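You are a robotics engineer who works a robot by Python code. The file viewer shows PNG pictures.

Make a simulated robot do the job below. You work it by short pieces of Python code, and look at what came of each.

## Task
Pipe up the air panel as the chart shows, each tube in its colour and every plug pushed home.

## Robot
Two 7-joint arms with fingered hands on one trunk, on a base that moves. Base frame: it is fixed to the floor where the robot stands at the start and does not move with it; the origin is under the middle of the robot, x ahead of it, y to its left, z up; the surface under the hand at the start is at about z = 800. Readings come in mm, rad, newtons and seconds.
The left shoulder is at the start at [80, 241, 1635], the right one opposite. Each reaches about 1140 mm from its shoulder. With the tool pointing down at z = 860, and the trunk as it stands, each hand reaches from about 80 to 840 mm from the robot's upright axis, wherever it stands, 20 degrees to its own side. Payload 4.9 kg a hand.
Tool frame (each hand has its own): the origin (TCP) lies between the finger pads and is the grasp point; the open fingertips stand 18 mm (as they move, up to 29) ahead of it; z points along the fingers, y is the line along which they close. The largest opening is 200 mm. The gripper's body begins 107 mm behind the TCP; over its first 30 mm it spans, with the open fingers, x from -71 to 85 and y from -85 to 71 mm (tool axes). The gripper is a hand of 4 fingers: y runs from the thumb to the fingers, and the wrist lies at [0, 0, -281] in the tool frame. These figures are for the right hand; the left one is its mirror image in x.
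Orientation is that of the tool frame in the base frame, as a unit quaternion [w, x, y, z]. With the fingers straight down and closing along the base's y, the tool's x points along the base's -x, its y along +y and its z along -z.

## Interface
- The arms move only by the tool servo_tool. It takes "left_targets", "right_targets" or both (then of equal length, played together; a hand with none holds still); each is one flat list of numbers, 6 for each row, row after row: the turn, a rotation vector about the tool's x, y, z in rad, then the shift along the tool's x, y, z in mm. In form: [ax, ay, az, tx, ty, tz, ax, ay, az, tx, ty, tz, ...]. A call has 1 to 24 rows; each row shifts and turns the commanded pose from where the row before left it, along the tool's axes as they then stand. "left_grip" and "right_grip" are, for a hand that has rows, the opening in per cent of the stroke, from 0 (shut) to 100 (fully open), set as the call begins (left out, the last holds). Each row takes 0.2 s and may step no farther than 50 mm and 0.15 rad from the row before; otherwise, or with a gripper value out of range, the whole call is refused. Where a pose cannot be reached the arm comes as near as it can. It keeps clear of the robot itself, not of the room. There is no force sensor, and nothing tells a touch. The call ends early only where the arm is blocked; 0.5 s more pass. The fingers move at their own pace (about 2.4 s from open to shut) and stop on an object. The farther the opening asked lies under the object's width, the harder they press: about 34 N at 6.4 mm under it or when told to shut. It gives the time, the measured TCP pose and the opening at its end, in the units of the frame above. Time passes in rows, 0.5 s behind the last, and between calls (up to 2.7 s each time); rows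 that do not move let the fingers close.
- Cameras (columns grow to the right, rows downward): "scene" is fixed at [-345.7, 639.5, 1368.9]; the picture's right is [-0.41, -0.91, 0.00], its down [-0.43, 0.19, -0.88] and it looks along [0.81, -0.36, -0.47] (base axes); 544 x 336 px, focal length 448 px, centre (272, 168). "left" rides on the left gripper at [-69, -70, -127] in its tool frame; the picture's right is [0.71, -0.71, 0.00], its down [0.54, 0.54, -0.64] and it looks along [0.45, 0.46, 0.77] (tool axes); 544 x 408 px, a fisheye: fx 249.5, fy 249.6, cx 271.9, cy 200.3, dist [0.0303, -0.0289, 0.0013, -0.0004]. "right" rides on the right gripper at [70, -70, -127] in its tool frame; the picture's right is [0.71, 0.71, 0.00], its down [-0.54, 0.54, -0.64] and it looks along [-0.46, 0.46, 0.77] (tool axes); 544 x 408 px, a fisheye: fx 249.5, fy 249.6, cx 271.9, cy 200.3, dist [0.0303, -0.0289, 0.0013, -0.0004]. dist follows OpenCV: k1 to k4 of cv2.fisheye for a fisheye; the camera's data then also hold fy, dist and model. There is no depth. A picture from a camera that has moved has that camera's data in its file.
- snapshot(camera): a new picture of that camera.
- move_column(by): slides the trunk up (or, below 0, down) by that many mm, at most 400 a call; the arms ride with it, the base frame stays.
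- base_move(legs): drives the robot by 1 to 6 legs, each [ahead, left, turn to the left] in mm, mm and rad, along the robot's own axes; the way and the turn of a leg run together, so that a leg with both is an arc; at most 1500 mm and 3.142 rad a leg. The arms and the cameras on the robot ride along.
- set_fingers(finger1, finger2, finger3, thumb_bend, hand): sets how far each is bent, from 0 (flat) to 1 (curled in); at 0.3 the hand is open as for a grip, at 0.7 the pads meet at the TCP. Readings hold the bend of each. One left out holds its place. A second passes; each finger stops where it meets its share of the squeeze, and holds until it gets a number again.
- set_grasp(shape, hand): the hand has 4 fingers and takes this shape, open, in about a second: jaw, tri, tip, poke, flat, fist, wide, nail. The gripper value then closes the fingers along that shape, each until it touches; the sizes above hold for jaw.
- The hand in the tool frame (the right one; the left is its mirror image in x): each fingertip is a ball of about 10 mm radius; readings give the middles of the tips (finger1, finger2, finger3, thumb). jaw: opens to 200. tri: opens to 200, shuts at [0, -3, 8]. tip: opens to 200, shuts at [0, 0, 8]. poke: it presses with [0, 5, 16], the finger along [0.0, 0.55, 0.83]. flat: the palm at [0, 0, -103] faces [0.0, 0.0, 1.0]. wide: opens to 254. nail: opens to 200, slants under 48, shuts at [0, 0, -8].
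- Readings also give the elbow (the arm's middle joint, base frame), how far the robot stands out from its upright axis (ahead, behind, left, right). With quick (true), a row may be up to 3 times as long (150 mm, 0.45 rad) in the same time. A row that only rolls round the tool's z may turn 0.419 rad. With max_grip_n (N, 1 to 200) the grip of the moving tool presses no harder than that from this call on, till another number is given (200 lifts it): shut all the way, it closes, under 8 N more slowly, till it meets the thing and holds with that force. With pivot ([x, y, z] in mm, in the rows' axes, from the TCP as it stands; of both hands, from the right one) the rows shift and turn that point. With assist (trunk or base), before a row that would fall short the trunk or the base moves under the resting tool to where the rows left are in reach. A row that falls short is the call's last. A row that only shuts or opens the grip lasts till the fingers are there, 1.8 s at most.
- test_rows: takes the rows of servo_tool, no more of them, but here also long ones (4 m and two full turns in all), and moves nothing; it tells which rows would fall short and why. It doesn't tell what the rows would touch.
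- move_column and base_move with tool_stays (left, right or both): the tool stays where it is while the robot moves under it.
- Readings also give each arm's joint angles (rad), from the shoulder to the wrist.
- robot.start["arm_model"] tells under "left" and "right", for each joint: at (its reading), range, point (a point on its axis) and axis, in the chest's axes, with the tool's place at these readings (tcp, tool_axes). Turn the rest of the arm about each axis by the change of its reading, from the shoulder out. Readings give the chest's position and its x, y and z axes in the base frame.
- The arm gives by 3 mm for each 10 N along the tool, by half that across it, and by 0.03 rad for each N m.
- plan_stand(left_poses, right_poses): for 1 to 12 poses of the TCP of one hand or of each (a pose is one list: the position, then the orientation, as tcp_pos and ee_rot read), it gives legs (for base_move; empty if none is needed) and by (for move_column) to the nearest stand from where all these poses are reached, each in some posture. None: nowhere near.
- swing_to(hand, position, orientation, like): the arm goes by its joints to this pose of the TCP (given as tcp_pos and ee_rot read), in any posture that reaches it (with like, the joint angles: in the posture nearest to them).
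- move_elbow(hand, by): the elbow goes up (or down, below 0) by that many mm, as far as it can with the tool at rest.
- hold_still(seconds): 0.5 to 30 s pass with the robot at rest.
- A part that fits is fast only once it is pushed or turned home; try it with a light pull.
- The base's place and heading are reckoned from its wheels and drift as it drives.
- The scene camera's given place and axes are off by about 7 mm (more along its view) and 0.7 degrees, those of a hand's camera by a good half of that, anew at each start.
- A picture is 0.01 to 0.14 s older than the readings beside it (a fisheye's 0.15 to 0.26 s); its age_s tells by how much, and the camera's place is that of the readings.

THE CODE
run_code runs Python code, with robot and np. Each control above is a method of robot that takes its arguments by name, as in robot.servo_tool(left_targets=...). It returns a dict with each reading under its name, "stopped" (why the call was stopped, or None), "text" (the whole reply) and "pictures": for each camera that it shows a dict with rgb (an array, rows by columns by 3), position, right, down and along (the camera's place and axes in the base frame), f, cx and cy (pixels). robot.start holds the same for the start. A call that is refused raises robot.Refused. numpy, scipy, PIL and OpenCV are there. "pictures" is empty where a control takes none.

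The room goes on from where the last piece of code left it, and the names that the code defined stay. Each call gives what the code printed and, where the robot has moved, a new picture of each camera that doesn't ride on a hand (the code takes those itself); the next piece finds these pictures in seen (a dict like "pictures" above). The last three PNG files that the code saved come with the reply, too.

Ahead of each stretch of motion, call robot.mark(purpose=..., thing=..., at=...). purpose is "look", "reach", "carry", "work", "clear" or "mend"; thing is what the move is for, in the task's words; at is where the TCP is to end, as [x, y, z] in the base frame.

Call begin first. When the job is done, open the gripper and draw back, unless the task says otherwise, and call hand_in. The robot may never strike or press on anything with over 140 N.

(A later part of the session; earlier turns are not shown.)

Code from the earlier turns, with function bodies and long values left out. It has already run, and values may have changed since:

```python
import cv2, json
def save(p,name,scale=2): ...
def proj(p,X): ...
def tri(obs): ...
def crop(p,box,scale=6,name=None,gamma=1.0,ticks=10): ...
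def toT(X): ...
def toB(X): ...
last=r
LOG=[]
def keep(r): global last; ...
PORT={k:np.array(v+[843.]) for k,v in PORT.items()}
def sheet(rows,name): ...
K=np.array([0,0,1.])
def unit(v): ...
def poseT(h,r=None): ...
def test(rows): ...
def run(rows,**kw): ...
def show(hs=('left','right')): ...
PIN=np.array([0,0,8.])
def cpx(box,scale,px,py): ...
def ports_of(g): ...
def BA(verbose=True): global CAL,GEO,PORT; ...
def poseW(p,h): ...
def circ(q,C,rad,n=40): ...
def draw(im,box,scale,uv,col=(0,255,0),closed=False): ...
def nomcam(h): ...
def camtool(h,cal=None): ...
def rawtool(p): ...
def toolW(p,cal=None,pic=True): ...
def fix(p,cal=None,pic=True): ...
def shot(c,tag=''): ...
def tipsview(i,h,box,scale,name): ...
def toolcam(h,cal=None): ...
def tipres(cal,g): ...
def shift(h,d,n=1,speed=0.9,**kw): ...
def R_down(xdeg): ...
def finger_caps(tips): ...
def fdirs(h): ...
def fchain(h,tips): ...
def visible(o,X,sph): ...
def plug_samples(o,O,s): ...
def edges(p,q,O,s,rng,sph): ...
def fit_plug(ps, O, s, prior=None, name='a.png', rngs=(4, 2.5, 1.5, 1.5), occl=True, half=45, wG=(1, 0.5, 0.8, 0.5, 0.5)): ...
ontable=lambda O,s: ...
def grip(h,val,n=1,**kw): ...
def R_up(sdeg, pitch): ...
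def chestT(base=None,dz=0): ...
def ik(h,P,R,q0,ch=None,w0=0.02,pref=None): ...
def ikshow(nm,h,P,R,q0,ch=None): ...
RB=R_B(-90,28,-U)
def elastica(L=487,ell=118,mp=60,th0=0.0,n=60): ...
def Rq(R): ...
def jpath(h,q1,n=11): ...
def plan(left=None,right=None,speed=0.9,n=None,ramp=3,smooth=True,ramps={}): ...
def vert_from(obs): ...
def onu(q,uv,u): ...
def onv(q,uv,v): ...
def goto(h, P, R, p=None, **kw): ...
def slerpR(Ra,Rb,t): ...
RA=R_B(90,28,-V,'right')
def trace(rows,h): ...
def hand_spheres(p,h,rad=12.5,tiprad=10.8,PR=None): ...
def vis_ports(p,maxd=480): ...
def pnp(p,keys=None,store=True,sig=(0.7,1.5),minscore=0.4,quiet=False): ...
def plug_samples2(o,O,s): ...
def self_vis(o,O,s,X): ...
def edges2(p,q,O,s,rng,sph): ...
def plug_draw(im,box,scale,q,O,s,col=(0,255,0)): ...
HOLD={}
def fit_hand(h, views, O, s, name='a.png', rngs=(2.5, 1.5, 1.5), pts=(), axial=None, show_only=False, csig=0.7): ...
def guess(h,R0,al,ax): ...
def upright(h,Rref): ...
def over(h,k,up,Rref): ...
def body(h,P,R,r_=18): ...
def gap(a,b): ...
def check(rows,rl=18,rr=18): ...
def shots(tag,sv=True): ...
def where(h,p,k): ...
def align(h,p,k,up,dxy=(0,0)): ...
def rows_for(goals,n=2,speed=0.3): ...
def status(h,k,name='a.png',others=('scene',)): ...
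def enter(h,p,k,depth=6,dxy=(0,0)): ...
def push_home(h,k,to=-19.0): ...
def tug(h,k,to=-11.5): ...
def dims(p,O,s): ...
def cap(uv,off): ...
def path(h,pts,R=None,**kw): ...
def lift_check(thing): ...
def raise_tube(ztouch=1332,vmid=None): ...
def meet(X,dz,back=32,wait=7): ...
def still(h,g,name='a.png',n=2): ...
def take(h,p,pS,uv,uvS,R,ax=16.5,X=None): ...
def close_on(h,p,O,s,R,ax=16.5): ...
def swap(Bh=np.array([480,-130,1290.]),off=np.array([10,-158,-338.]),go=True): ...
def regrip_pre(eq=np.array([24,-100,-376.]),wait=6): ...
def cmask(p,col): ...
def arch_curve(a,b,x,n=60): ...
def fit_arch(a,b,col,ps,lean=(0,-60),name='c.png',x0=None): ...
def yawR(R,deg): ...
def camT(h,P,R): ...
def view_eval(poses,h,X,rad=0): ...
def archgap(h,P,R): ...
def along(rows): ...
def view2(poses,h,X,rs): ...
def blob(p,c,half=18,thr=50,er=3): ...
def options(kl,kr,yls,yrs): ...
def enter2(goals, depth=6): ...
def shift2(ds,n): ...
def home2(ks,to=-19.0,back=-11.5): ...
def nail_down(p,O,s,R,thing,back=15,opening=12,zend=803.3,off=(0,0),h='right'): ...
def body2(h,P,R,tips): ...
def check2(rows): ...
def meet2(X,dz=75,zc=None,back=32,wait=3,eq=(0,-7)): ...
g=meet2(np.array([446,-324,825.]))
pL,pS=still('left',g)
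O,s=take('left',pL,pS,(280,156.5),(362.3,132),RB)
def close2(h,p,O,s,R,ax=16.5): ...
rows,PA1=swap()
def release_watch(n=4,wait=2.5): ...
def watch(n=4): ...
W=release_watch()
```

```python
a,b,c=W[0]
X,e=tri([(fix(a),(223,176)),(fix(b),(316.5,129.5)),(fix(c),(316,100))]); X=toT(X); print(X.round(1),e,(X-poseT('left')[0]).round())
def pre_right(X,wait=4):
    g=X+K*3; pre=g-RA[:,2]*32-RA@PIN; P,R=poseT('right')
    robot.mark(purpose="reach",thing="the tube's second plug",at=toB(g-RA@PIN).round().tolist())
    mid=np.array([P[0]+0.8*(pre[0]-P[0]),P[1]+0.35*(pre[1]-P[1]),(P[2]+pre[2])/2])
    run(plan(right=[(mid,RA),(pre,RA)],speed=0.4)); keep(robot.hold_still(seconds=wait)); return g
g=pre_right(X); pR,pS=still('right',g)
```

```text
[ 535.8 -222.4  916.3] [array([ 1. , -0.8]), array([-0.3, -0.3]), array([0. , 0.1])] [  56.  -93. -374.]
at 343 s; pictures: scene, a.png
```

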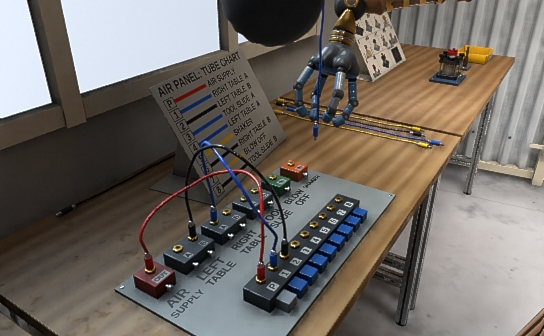

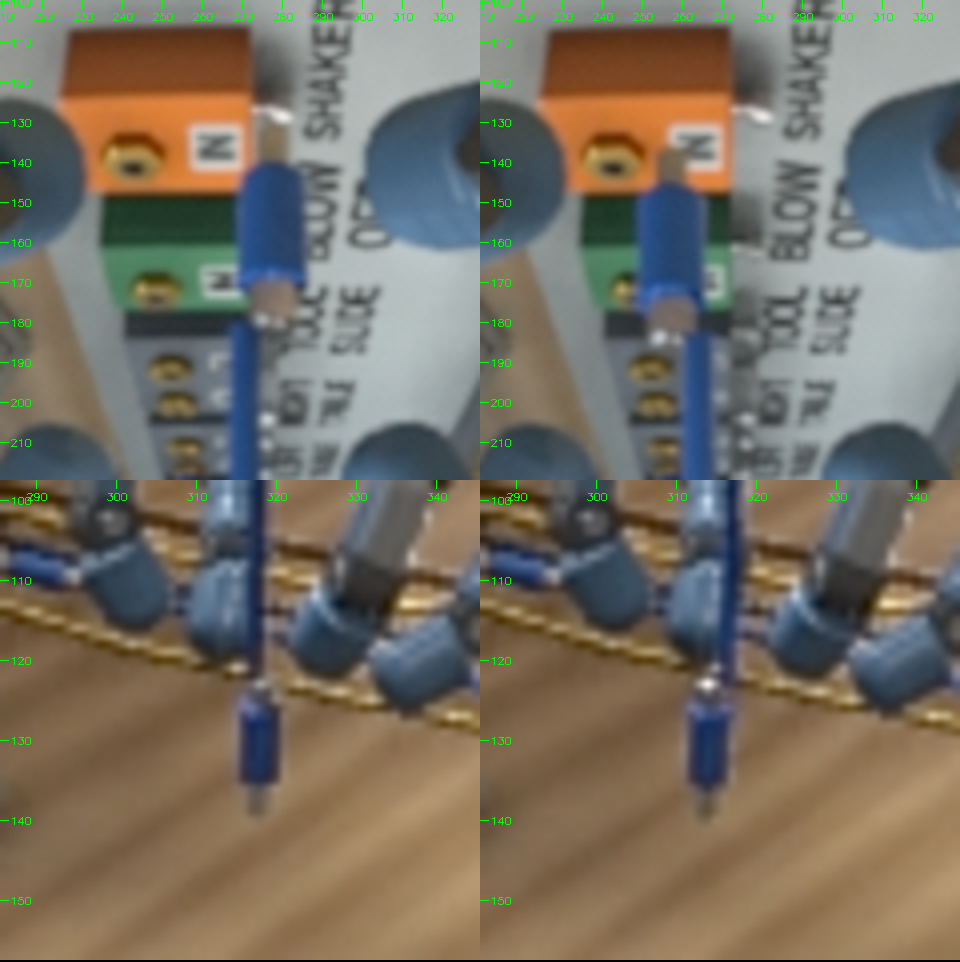

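```python
keep(robot.hold_still(seconds=4)); pR,pS=still('right',g)
X,e=tri([(fix(pR),(267,158.5)),(fix(pS),(315.8,130.3))]); X=toT(X); print(X.round(1),e)
p=close2('right',pR,X-13*K,-K,RA)
```

```text
[ 535.6 -220.1  914.1] [array([-0.,  0.]), array([0., 0.])]
right width 11.2 [[15.2, -0.2, 7.8], [0.6, 13.8, 6.7], [-12.7, -0.5, 7.2], [0.9, -13.2, 6.5]]
right O [ 3.07 -3.41 23.47] s [ 0.113 -0.18   0.977] tilt 12.3 tip [ 4.54 -5.76 36.18] sd tip [0.47 0.45 0.78] sd ang [0.7 0.7] axial 16.9 off [0.1 0.7 0.1] n [38]
at 354 s; pictures: scene, a.png, b.png
```

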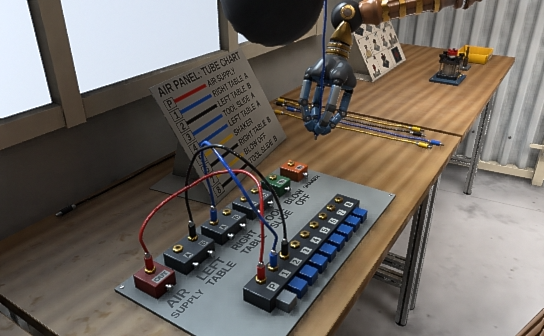

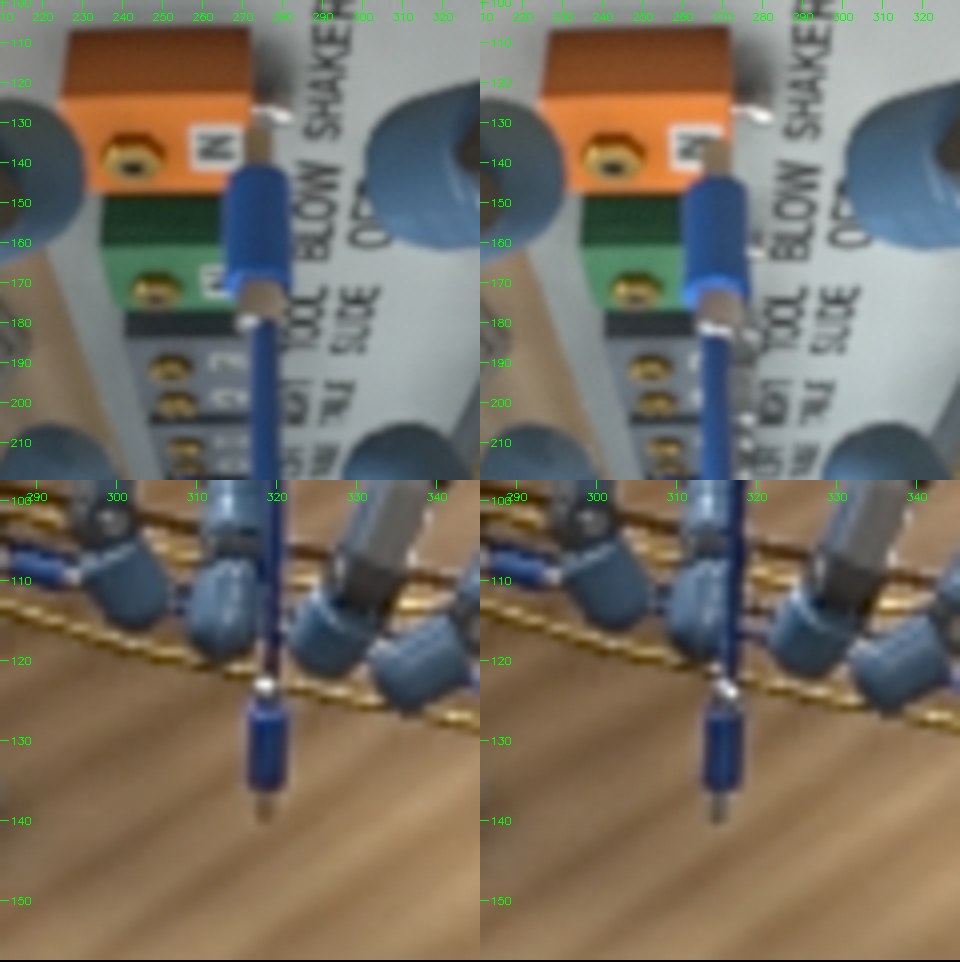

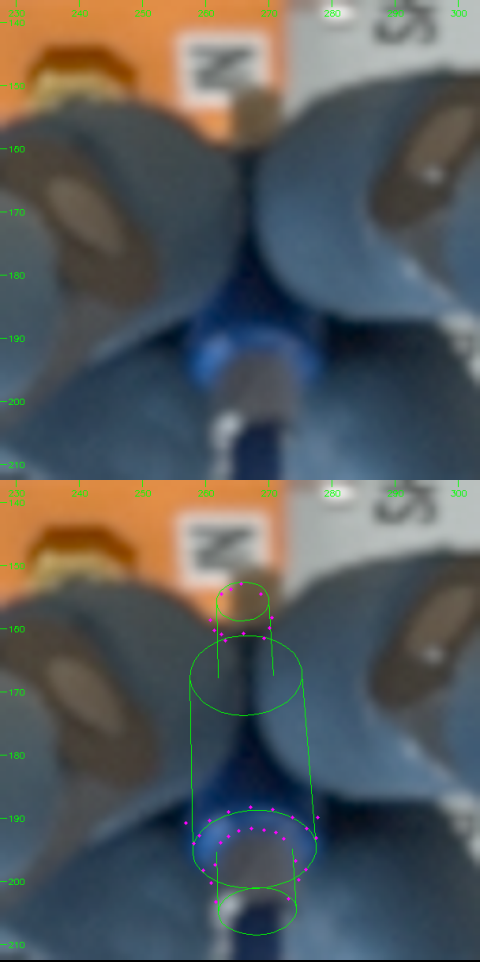

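```python
def bytag(t): return [q for q in LOG if q['tag']==t]
cl=bytag('clear bk1'); pL,pR,pS=shots('both held blf',sv=False); sw=W[0][0]
ps=[cl[0],pS,sw,pL]
def x0of(a,b,top,l=(0,0)):
    A,B=PORT[a],PORT[b]; l=np.r_[l,0]; return np.r_[70,70,A+K*top*.8+l*.8+(B-A)*.05,(A+B)/2+K*top+l*1.4,B+K*top*.8+l*.8+(A-B)*.05]
fit_arch('P','AS','red',ps,x0=x0of('P','AS',200,(0,-110)),name='a.png')
fit_arch('1','RA','blue',ps,x0=x0of('1','RA',290,(0,0)),name='b.png')
fit_arch('2','LB','black',ps,x0=x0of('2','LB',290,(0,0)),name='c.png')
```

```text
[[387, 246, 880], [395, 232, 940], [417, 203, 972], [449, 176, 986], [488, 165, 986], [526, 177, 975], [556, 211, 960], [574, 257, 947], [577, 300, 939], [569, 326, 924]]
[[388, 208, 880], [384, 213, 879], [389, 224, 933], [412, 234, 993], [448, 238, 1035], [487, 232, 1052], [521, 218, 1050], [544, 198, 1037], [557, 177, 1013], [563, 162, 965]]
[[388, 170, 880], [388, 172, 910], [396, 180, 968], [414, 193, 1020], [444, 204, 1051], [480, 213, 1057], [517, 217, 1041], [547, 218, 1011], [563, 218, 973], [566, 219, 928]]
at 357 s; pictures: none, as the robot has not moved
```

```python
options('LA','4',(-80,-90),(-45,-60,-75,-90))
PL,RL=over('left','LA',20,yawR(RB,-88)); PR,RR=over('right','4',20,yawR(RA,-70))
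wl=[(np.array([555,95,1215.]),slerpR(RB,RL,0.55)),(np.array([622,255,1080.]),RL),(np.array([618,262,935.]),RL),(PL,RL)]
wr=[(np.array([460,-120,945.]),slerpR(RA,RR,0.4)),(np.array([392,20,930.]),slerpR(RA,RR,0.9)),(PR,RR)]
rows=plan(left=wl,right=wr,speed=0.85); check(rows); along(rows); test(rows)
```

```text
-80 -45 L sees R (362, -5, [127, 237]) R sees L (397, 9, [267, 275]) gap 148 [1, 10, -5] [65, 77, 34]
-80 -60 L sees R (362, -5, [127, 237]) R sees L (395, -3, [307, 271]) gap 146 [1, 10, -5] [59, 78, 35]
-80 -75 L sees R (362, -5, [127, 237]) R sees L (388, -5, [347, 262]) gap 139 [1, 10, -5] [54, 82, 39]
-80 -90 L sees R (362, -5, [127, 237]) R sees L (376, -5, [386, 248]) gap 134 [1, 10, -5] [52, 85, 41]
-90 -45 L sees R (369, -10, [150, 256]) R sees L (397, 9, [267, 275]) gap 145 [8, 6, -7] [65, 77, 34]
-90 -60 L sees R (369, -10, [150, 256]) R sees L (395, -3, [307, 271]) gap 142 [8, 6, -7] [59, 78, 35]
-90 -75 L sees R (369, -10, [150, 256]) R sees L (388, -5, [347, 262]) gap 135 [8, 6, -7] [54, 82, 39]
-90 -90 L sees R (369, -10, [150, 256]) R sees L (376, -5, [386, 248]) gap 131 [8, 6, -7] [52, 85, 41]
dist [379, 370, 359, 354, 357, 374, 389, 369, 328, 279, 245] gap [179, 186, 198, 204, 219, 244, 269, 254, 223, 173, 137]
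left arch gap [367, 322, 263, 210, 162, 117, 90, 61, 30, -4, -7]
right arch gap [351, 332, 298, 265, 233, 204, 175, 141, 101, 56, 37]
21 rows; every row is in reach
left fingertips at the last pose, as now bent (base frame): [[325.0, 529.0, 899.0], [336.0, 512.0, 898.0], [350.0, 522.0, 895.0], [341.0, 538.0, 894.0]]
right fingertips at the last pose, as now bent (base frame): [[264.0, 287.0, 892.0], [276.0, 302.0, 896.0], [290.0, 290.0, 895.0], [280.0, 276.0, 891.0]]
at 360 s; pictures: scene
```

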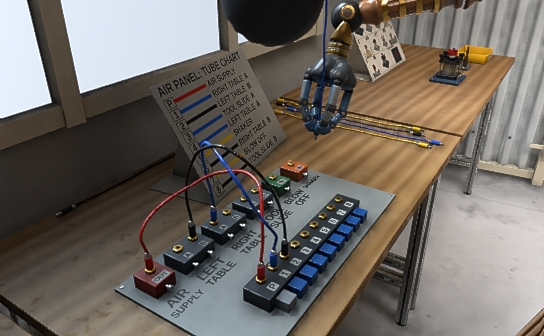

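```python
PL,RL=over('left','LA',20,yawR(RB,-84)); PR,RR=over('right','4',20,yawR(RA,-50))
wl=[(np.array([555,95,1215.]),slerpR(RB,RL,0.55)),(np.array([622,255,1080.]),RL),(np.array([618,262,935.]),RL),(PL,RL)]
wr=[(np.array([465,-90,975.]),slerpR(RA,RR,0.45)),(np.array([405,45,965.]),slerpR(RA,RR,0.9)),(PR,RR)]
rows=plan(left=wl,right=wr,speed=0.85); check(rows)
robot.mark(purpose="carry",thing="blue tube to port 4 and LEFT TABLE A",at=toB(PL).round().tolist())
r=run(rows)
pL,pR,pS=shots('hover blf'); pnp(pL); pnp(pR); show()
```

```text
dist [378, 361, 339, 324, 322, 332, 342, 321, 297, 270, 245] gap [178, 181, 180, 178, 187, 207, 227, 212, 199, 173, 148]
pnp 254 left [-0.4   0.11  0.06] [-0.2 -0.   0.3] {'RB': 0.94, 'TA': 0.78}
pnp 255 right [-0.31 -1.02  0.12] [-0.1 -0.5 -0.4] {'4': 0.04, '5': 0.03, 'TB': 0.14}
left [568.6 263.5 903.6] z [-0.186 -0.02  -0.982] x [ 0.763 -0.633 -0.132] q [0.888, 0.852, -1.714, 1.246, 1.007, -1.403, -1.765] elb [ 265.  428. 1336.] [0.69, 0.7, 0.7, 0.67] [[-14.2, -0.9, 6.2], [-0.5, 12.3, 6.1], [12.4, 1.0, 6.9], [-0.3, -13.6, 7.3]]
right [388.5  94.2 899.2] z [ 0.128  0.164 -0.978] x [-0.988  0.105 -0.112] q [0.614, 0.091, -1.504, 1.634, 0.089, -1.428, -0.571] elb [  88. -275. 1190.] [0.69, 0.69, 0.7, 0.68] [[13.8, -0.2, 7.0], [0.6, 13.8, 6.7], [-11.9, -0.6, 6.8], [-0.2, -11.8, 7.1]]
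t 365.4 base [-49.8 -48.4] 0.0108 chest z 1633.9
at 367 s; pictures: scene, left.png, right.png, scene.png
```

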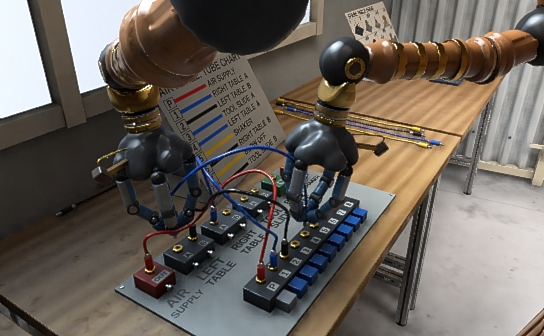

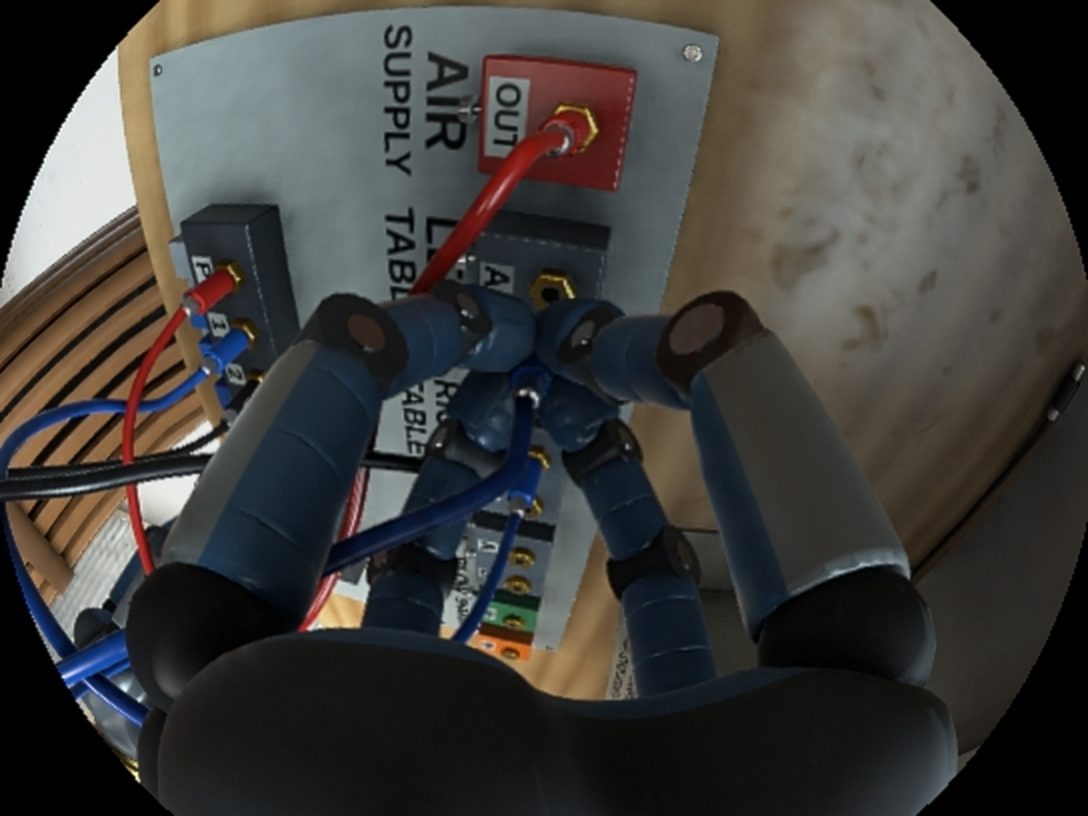

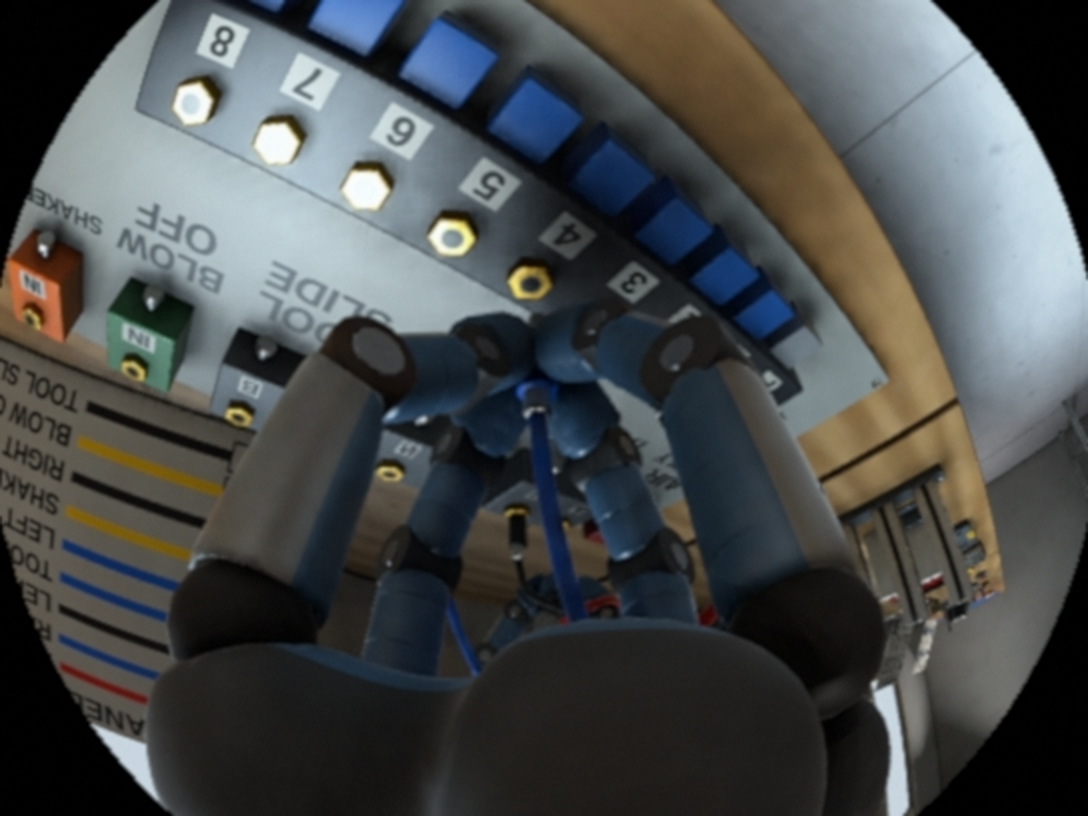

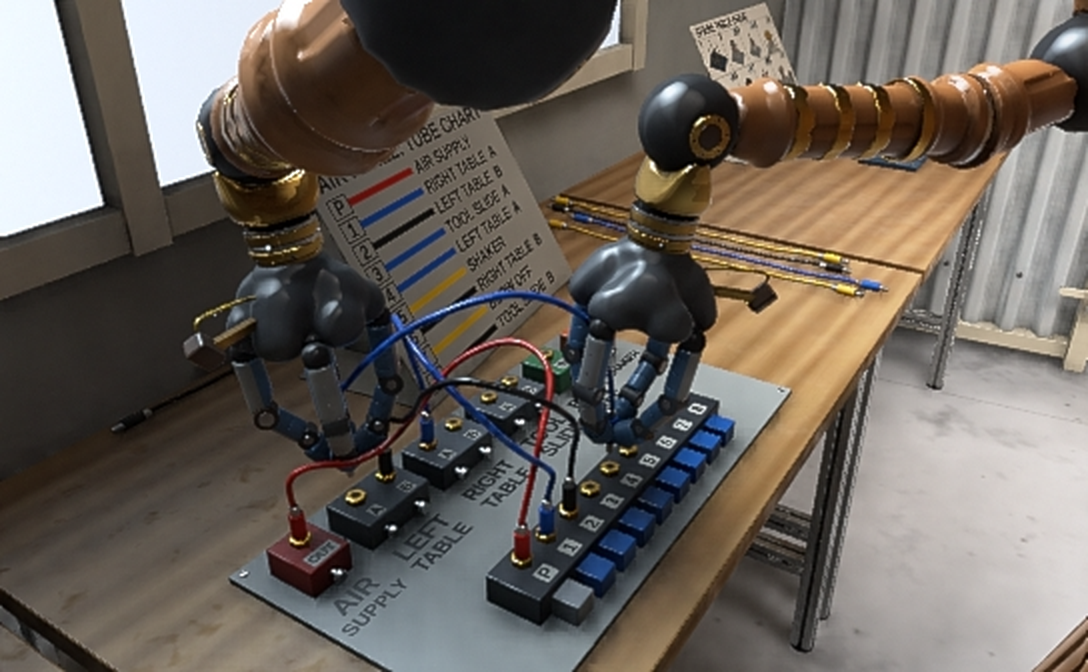

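```python
H0=dict(HOLD)
def portview(p,ks,name='c.png',half=16):
    q=fix(p); ims=[]
    for k in ks:
        c=proj(q,toB(PORT[k])); box=(int(c[0])-half,int(c[1])-half,int(c[0])+half,int(c[1])+half); im=crop(p,box,12,None,0.7,ticks=5)
        for rad in (3.6,):
            a=np.linspace(0,2*np.pi,40); draw(im,box,12,proj(q,toB(PORT[k]+np.c_[np.cos(a),np.sin(a),0*a]*rad)))
        ims.append(im); print(k,c.round(2))
    sheet([ims],name)
pnp(pL,keys=['LA','TA','TB','BO'],minscore=0.25)
portview(pL,['LA','TA','TB','BO'])
fit_hand('left',[(pL,pL),(pR,pL),(pS,pL)],*HOLD['left'],axial=16.5,name='a.png')
fit_hand('right',[(pR,pR),(pS,pR)],*HOLD['right'],axial=16.5,name='b.png')
where('left',pL,'LA'); where('right',pR,'4')
```

```text
pnp 254 left [ 0.48 -0.19  0.05] [-0.  -0.2  0.3] {'LA': 0.03, 'TA': 0.15, 'TB': 0.21, 'BO': 0.12}
LA [274.71 146.64]
TA [259.56 280.32]
TB [258.06 293.77]
BO [256.03 312.19]
left O [ 2.29 -1.73 23.12] s [ 0.148 -0.08   0.986] tilt 9.7 tip [ 4.22 -2.77 35.94] sd tip [0.49 0.57 0.42] sd ang [0.8 1. ] axial 16.8 off [-0.7 -0.3  0.1] n [24, 15, 17]
right O [ 1.92 -2.99 23.9 ] s [ 0.058 -0.181  0.982] tilt 11.0 tip [ 2.68 -5.34 36.66] sd tip [0.34 0.34 0.36] sd ang [0.6 0.6] axial 17.5 off [0.1 0.8 0.1] n [33, 36]
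left LA tip-port [ 3.19 -0.16 21.87] lean deg (u,v) [-1.1 -3. ]
right 4 tip-port [ 1.56  0.27 17.45] lean deg (u,v) [ 3.  -0.7]
at 367 s; pictures: c.png, a.png, b.png
```

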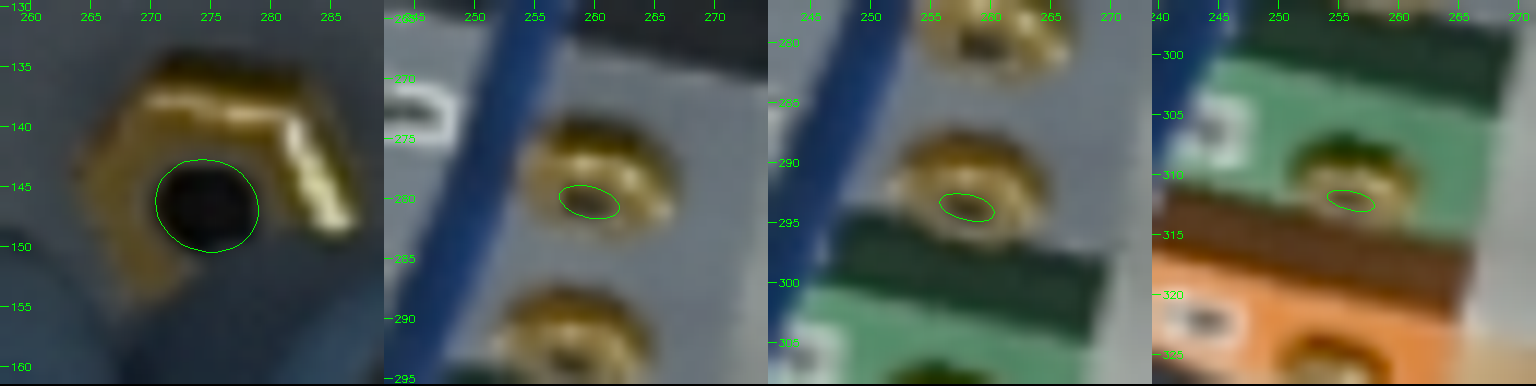

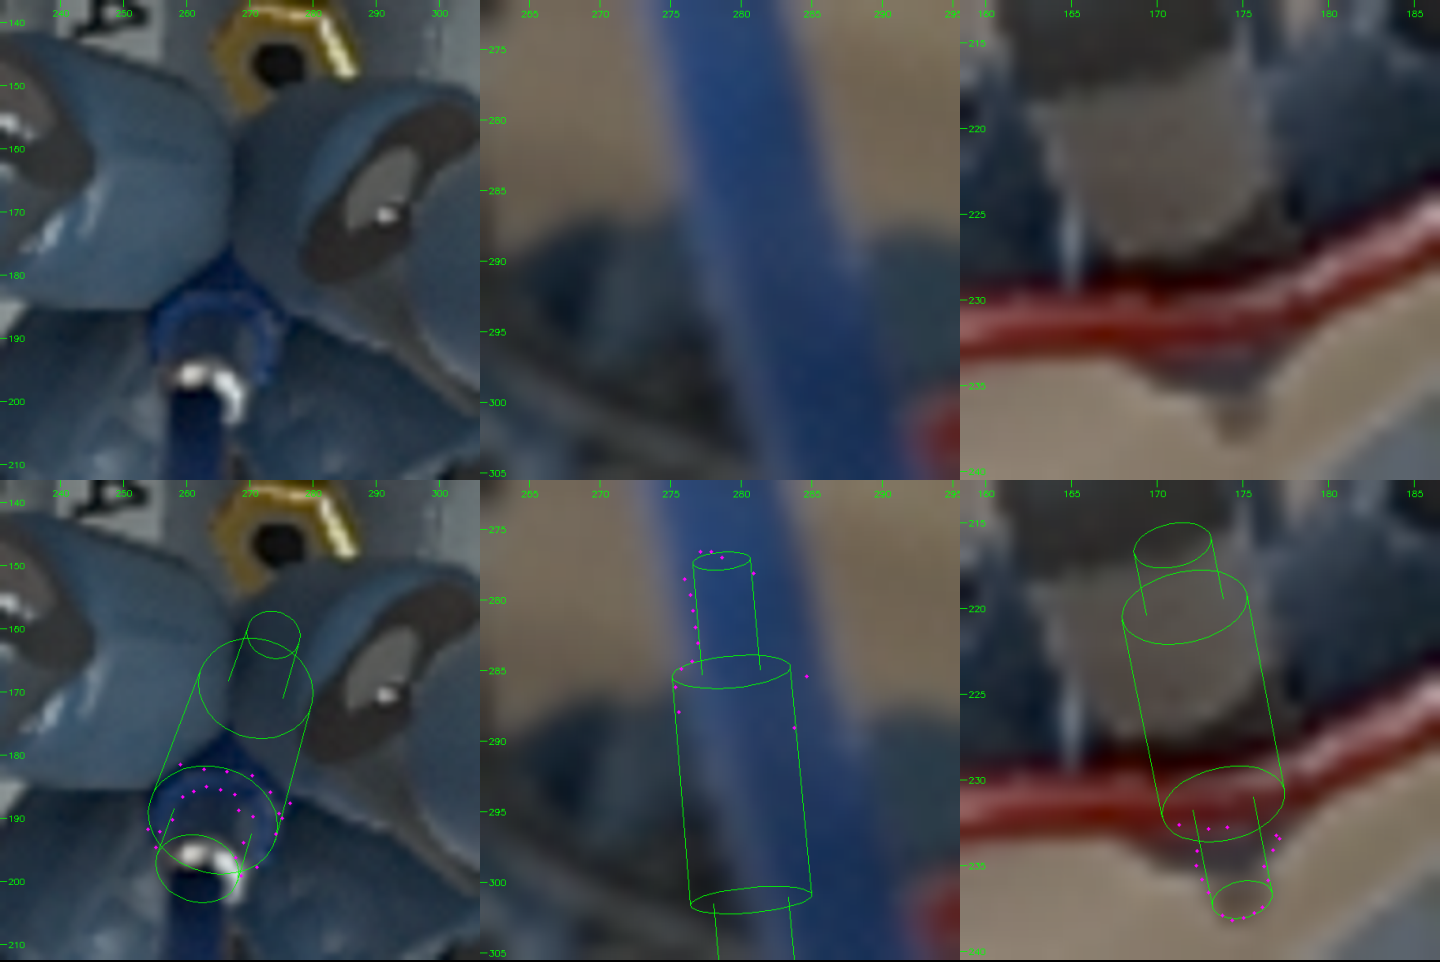

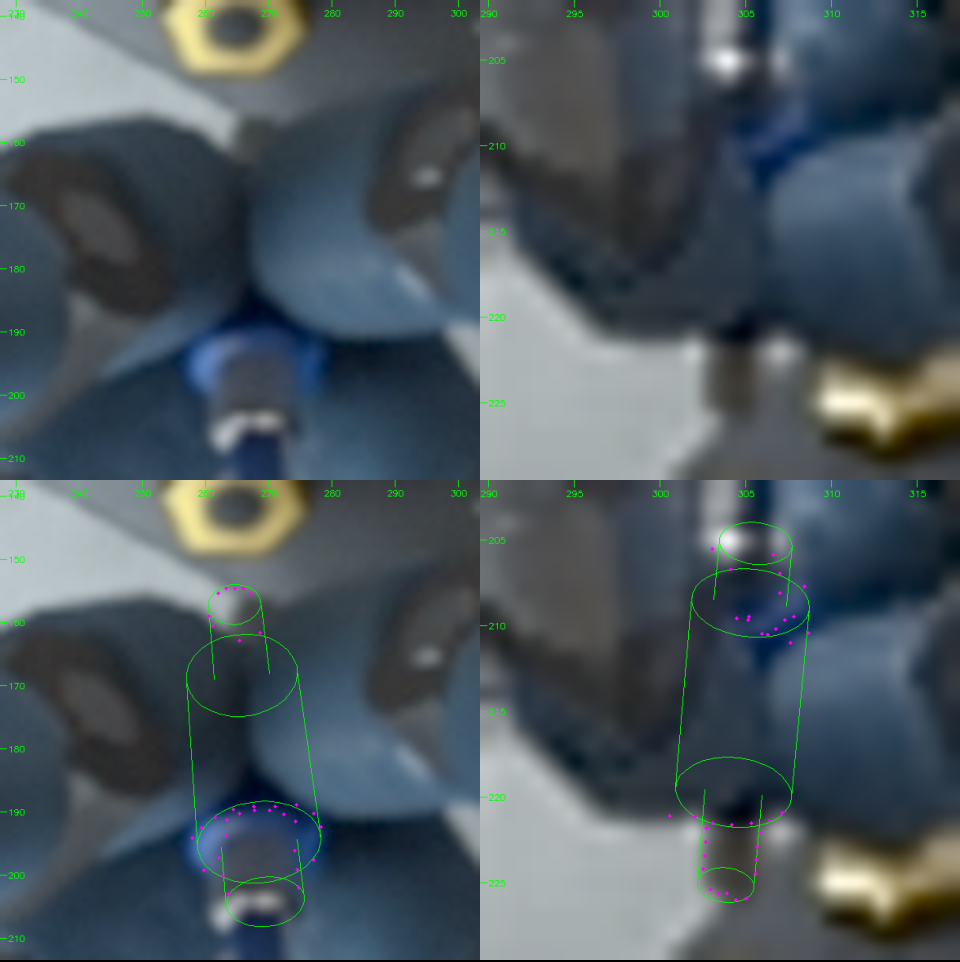

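```python
fit_hand('left',[(pL,pL),(pS,pL)],np.array([2.0,-1.6,23.3]),unit([0.13,-0.10,0.985]),axial=16.5,name='a.png')
fit_hand('right',[(pR,pR),(pS,pR)],np.array([3.2,-1.4,23.2]),unit([0.14,-0.09,0.985]),axial=16.5,name='b.png',pts=[(0,13,np.array([268.7,159.5]),0.25),(0,-34,np.array([267.2,205.3]),0.4)],rngs=(1.5,1.2))
where('left',pL,'LA'); where('right',pR,'4')
```

```text
left O [ 1.88 -1.85 22.41] s [ 0.142 -0.066  0.988] tilt 9.0 tip [ 3.73 -2.71 35.25] sd tip [1.36 0.57 0.68] sd ang [1.7 1.1] axial 16.1 off [-0.5  0.1  0.1] n [24, 18]
right O [ 2.74 -1.13 22.87] s [ 0.106 -0.089  0.99 ] tilt 8.0 tip [ 4.11 -2.29 35.75] sd tip [0.24 0.24 0.32] sd ang [0.4 0.4] axial 16.2 off [-0.1  0.7  0.1] n [34, 41]
left LA tip-port [ 2.9   0.12 22.62] lean deg (u,v) [-1.9 -3.4]
right 4 tip-port [ 0.28  3.27 18.71] lean deg (u,v) [0.8 4.8]
at 367 s; pictures: a.png, b.png
```

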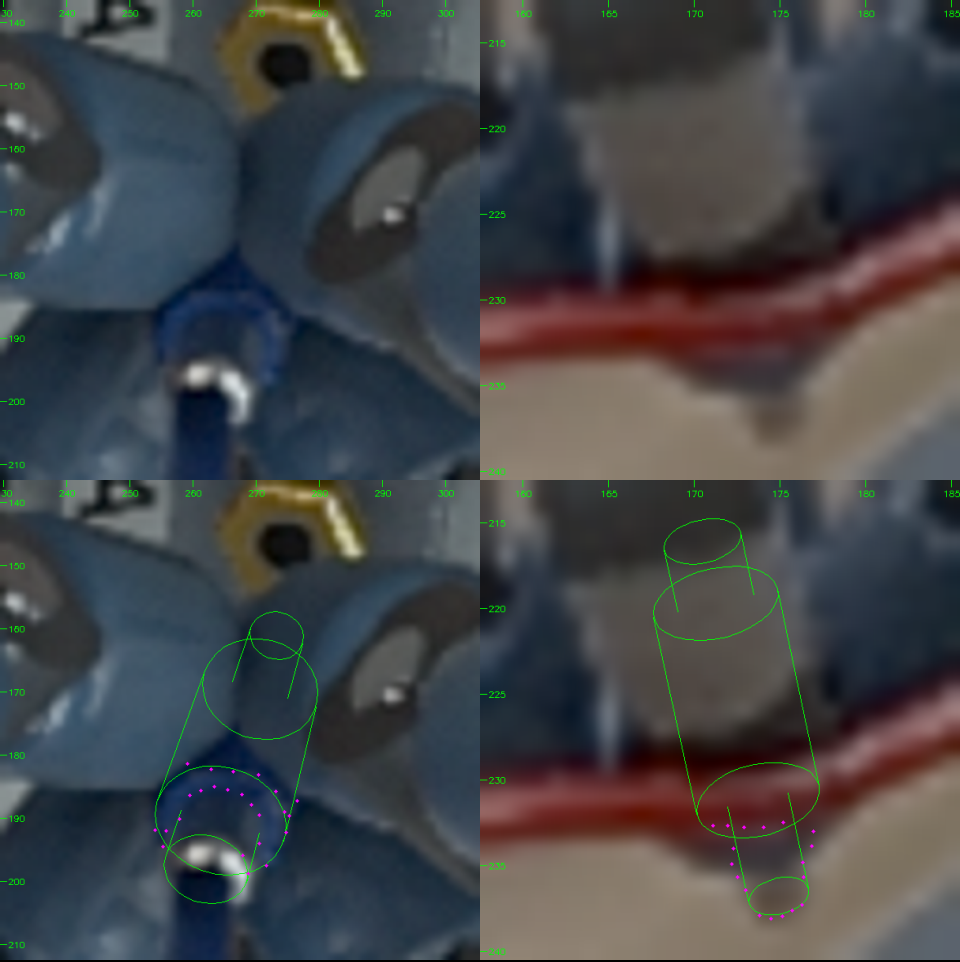

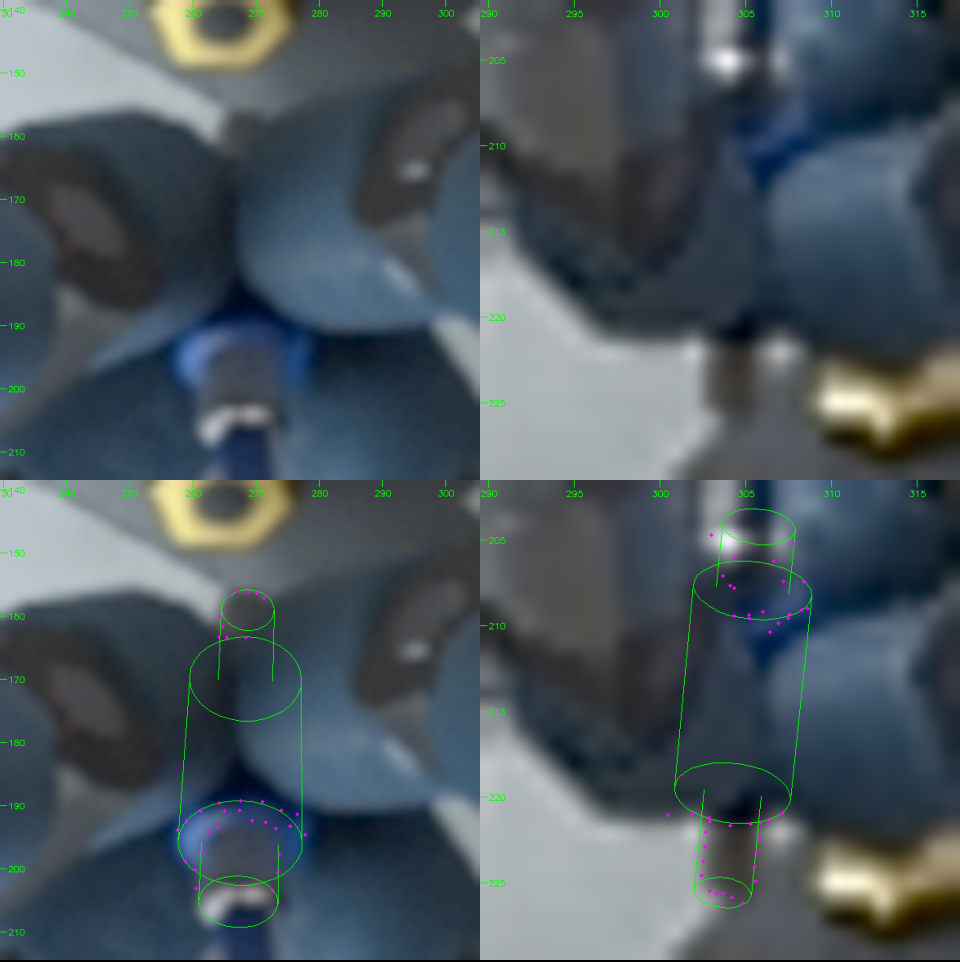

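```python
r=enter2({'left':(pL,'LA'),'right':(pR,'4')},depth=7)
status('left','LA',name='a.png',others=('right','scene')); status('right','4',name='b.png',others=('scene',))
```

```text
pnp 257 no ports
left LA tip-port [ 0.1   0.54 -1.24] lean deg (u,v) [-0.1 -0.2]
[[-14.2, -0.9, 6.2], [-0.5, 12.3, 6.1], [12.4, 1.0, 6.9], [-0.1, -13.4, 5.4]] 12.8
right 4 tip-port [-0.49 -0.65 -5.31] lean deg (u,v) [0.  0.1]
[[13.8, -0.2, 7.0], [0.6, 13.8, 6.7], [-12.2, 0.4, 6.0], [-0.2, -11.8, 7.1]] 11.6
at 368 s; pictures: scene, a.png, b.png
```

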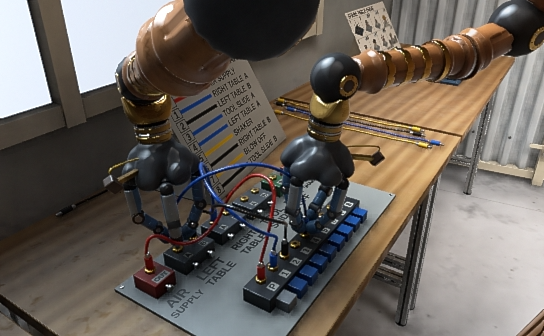

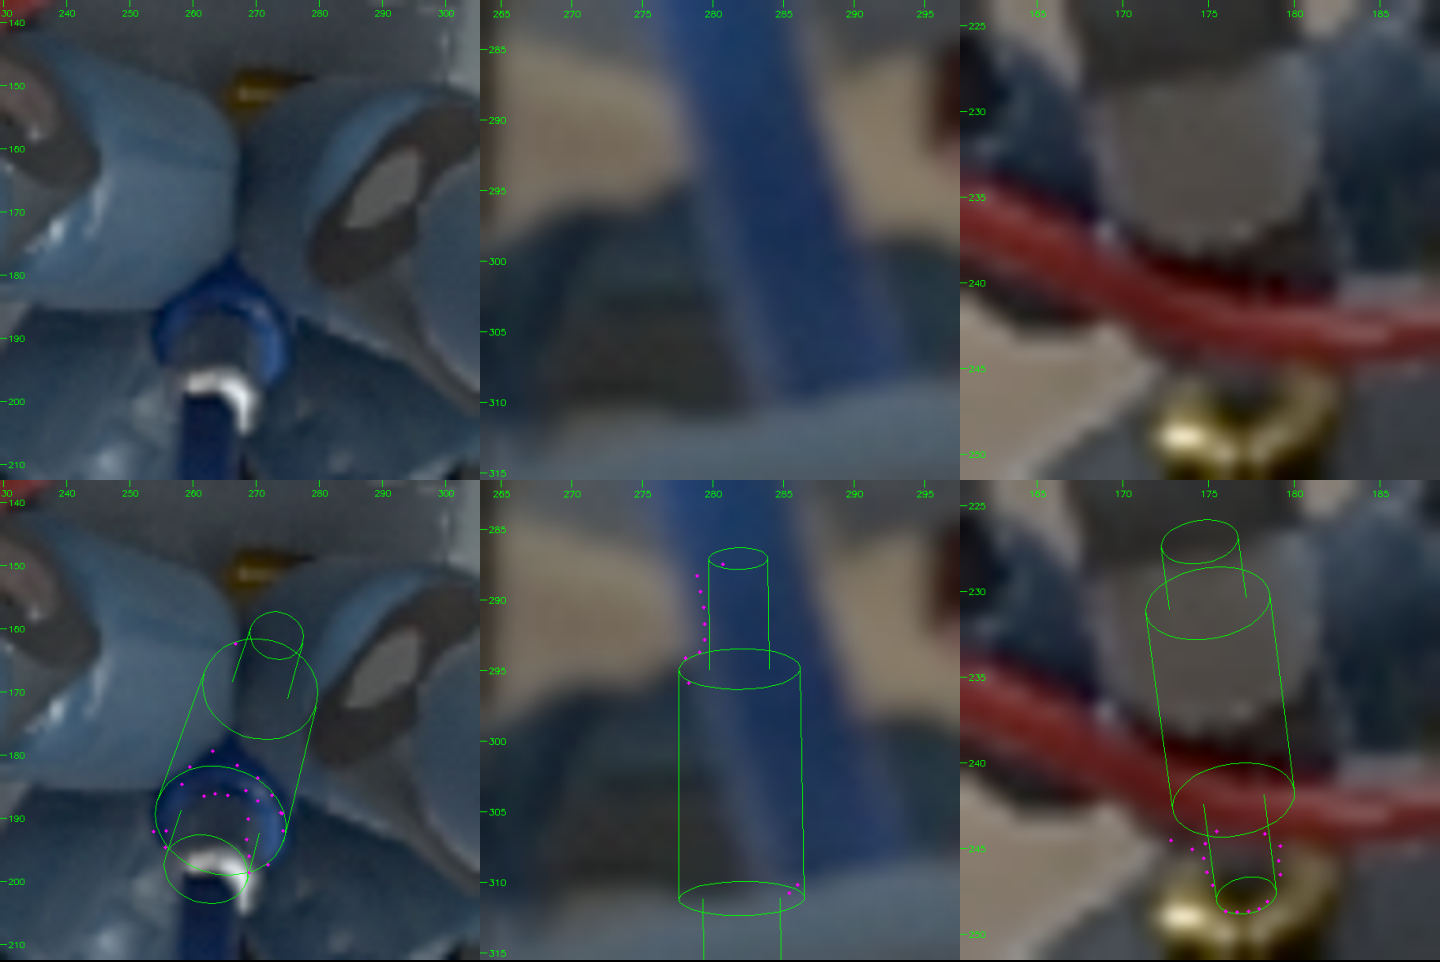

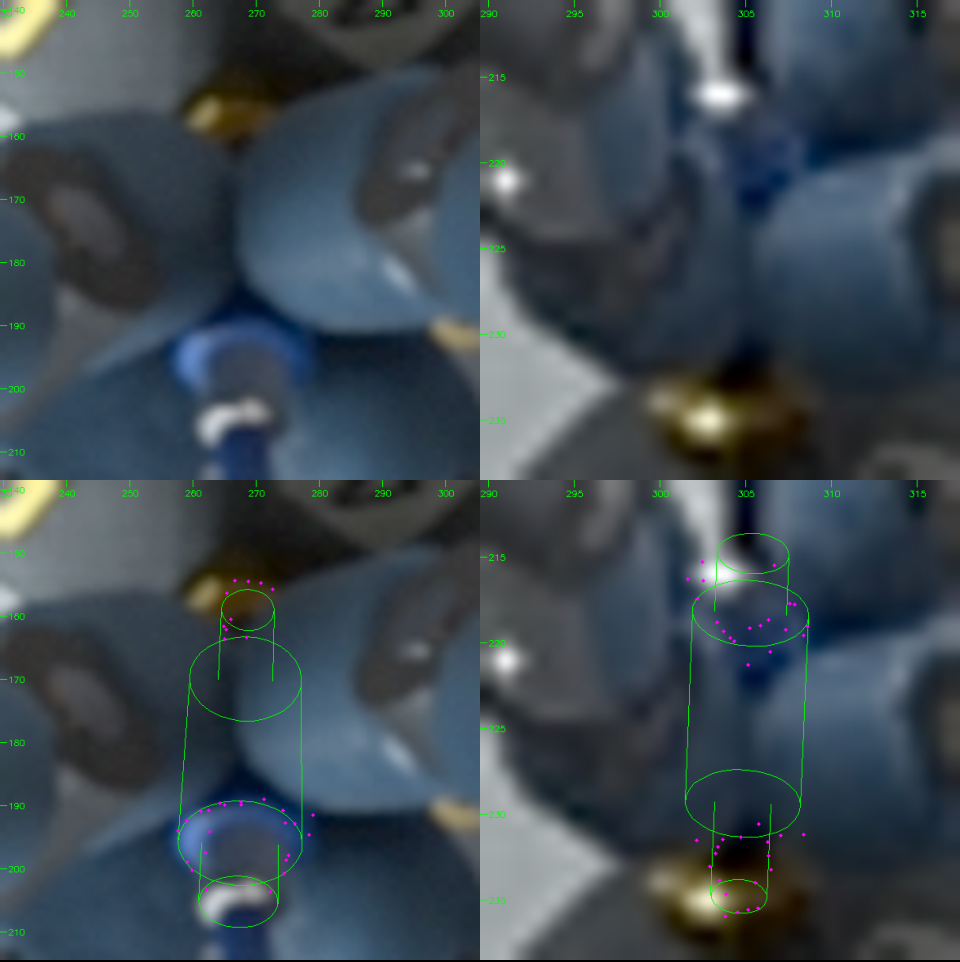

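```python
robot.mark(purpose="work",thing="blue plug into port 4",at=toB(PORT['4']+K*23).round().tolist())
d1=push_home('right','4',to=-19.5); d2=tug('right','4')
PLn=poseT('left'); Pr,Rr=poseT('right'); stem=PORT['LA']+K*5
for P in ([375,70,930],[365,40,930],[350,0,930],[380,0,930],[420,20,930],[330,60,930]):
    for y in (-15,0,15,30):
        ps={'left':PLn,'right':(np.array(P,float),yawR(Rr,y))}
        print(P,y,view2(ps,'right',stem,{'left':13,'right':32}))
```

```text
pnp 262 no ports
right 4 tip-port [  0.41   0.35 -12.69] lean deg (u,v) [0.  0.2]
pnp 263 no ports
right 4 tip-port [  0.28   0.49 -12.08] lean deg (u,v) [-0.2  0.1]
[[13.8, -0.2, 7.0], [0.6, 13.8, 6.7], [-12.2, 0.4, 6.0], [0.3, -12.2, 7.3]] 12.0
[375, 70, 930] -15 (430, -10, [328, 262], 38)
[375, 70, 930] 0 (435, 1, [287, 267], 43)
[375, 70, 930] 15 (435, 1, [246, 266], 48)
[375, 70, 930] 30 (431, -8, [206, 259], 52)
[365, 40, 930] -15 (454, -4, [338, 267], 41)
[365, 40, 930] 0 (460, 2, [296, 273], 45)
[365, 40, 930] 15 (462, 2, [253, 273], 49)
[365, 40, 930] 30 (458, -11, [210, 267], 54)
[350, 0, 930] -15 (488, 2, [350, 273], 43)
[350, 0, 930] 0 (496, 3, [305, 281], 47)
[350, 0, 930] 15 (498, 3, [260, 282], 51)
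[350, 0, 930] 30 (495, -3, [215, 277], 55)
[380, 0, 930] -15 (469, 2, [360, 266], 46)
[380, 0, 930] 0 (478, -3, [316, 276], 50)
[380, 0, 930] 15 (482, 2, [272, 279], 54)
[380, 0, 930] 30 (480, 2, [228, 276], 58)
[420, 20, 930] -15 (431, -2, [367, 254], 48)
[420, 20, 930] 0 (441, -13, [326, 265], 53)
[420, 20, 930] 15 (446, 2, [284, 270], 57)
[420, 20, 930] 30 (446, 2, [242, 268], 62)
[330, 60, 930] -15 (467, -5, [318, 273], 36)
[330, 60, 930] 0 (472, 2, [275, 276], 40)
[330, 60, 930] 15 (470, 2, [231, 274], 44)
[330, 60, 930] 30 (463, 1, [188, 264], 48)
at 370 s; pictures: scene, a.png
```

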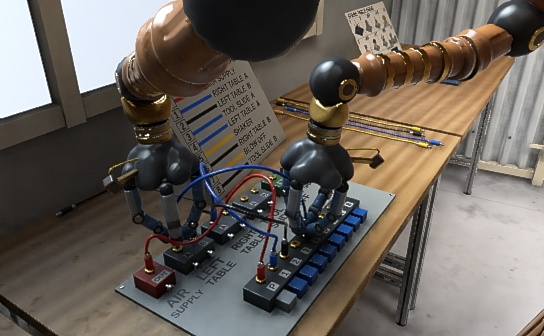

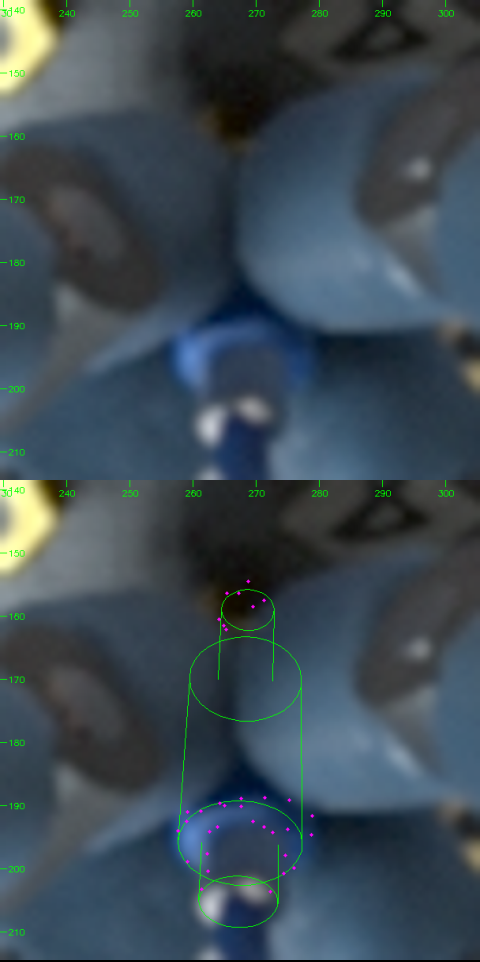

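```python
pL,pR,pS=shots('chk 4',sv=False)
def homeview(ps,ks,name='c.png',half=14,dz=0):
    rows_=[[],[]]
    for p in ps:
        q=fix(p)
        for k in ks:
            c=proj(q,toB(PORT[k]+K*16)); D=np.linalg.norm(toB(PORT[k])-q['position']); hf=int(np.clip(q['f']*27/D,13,40)); sc=400//(2*hf)+1
            if not(0<c[0]<544 and 0<c[1]<408): continue
            box=(int(c[0])-hf,int(c[1])-hf,int(c[0])+hf,int(c[1])+hf); raw=crop(p,box,sc,None,0.65,ticks=5 if hf<20 else 10); im=raw.copy(); plug_draw(im,box,sc,q,toB(PORT[k]+K*dz),-K)
            cv2.putText(im,k,(30,50),0,0.8,(255,255,0),2)
            for r_,a in zip(rows_,(raw,im)): r_.append(cv2.resize(a,(340,340),interpolation=cv2.INTER_AREA))
    sheet(rows_,name)
homeview([pS],['P','1','2','4','RA'])
save(pR,'right.png')
```

```text
at 370 s; pictures: c.png, right.png
```

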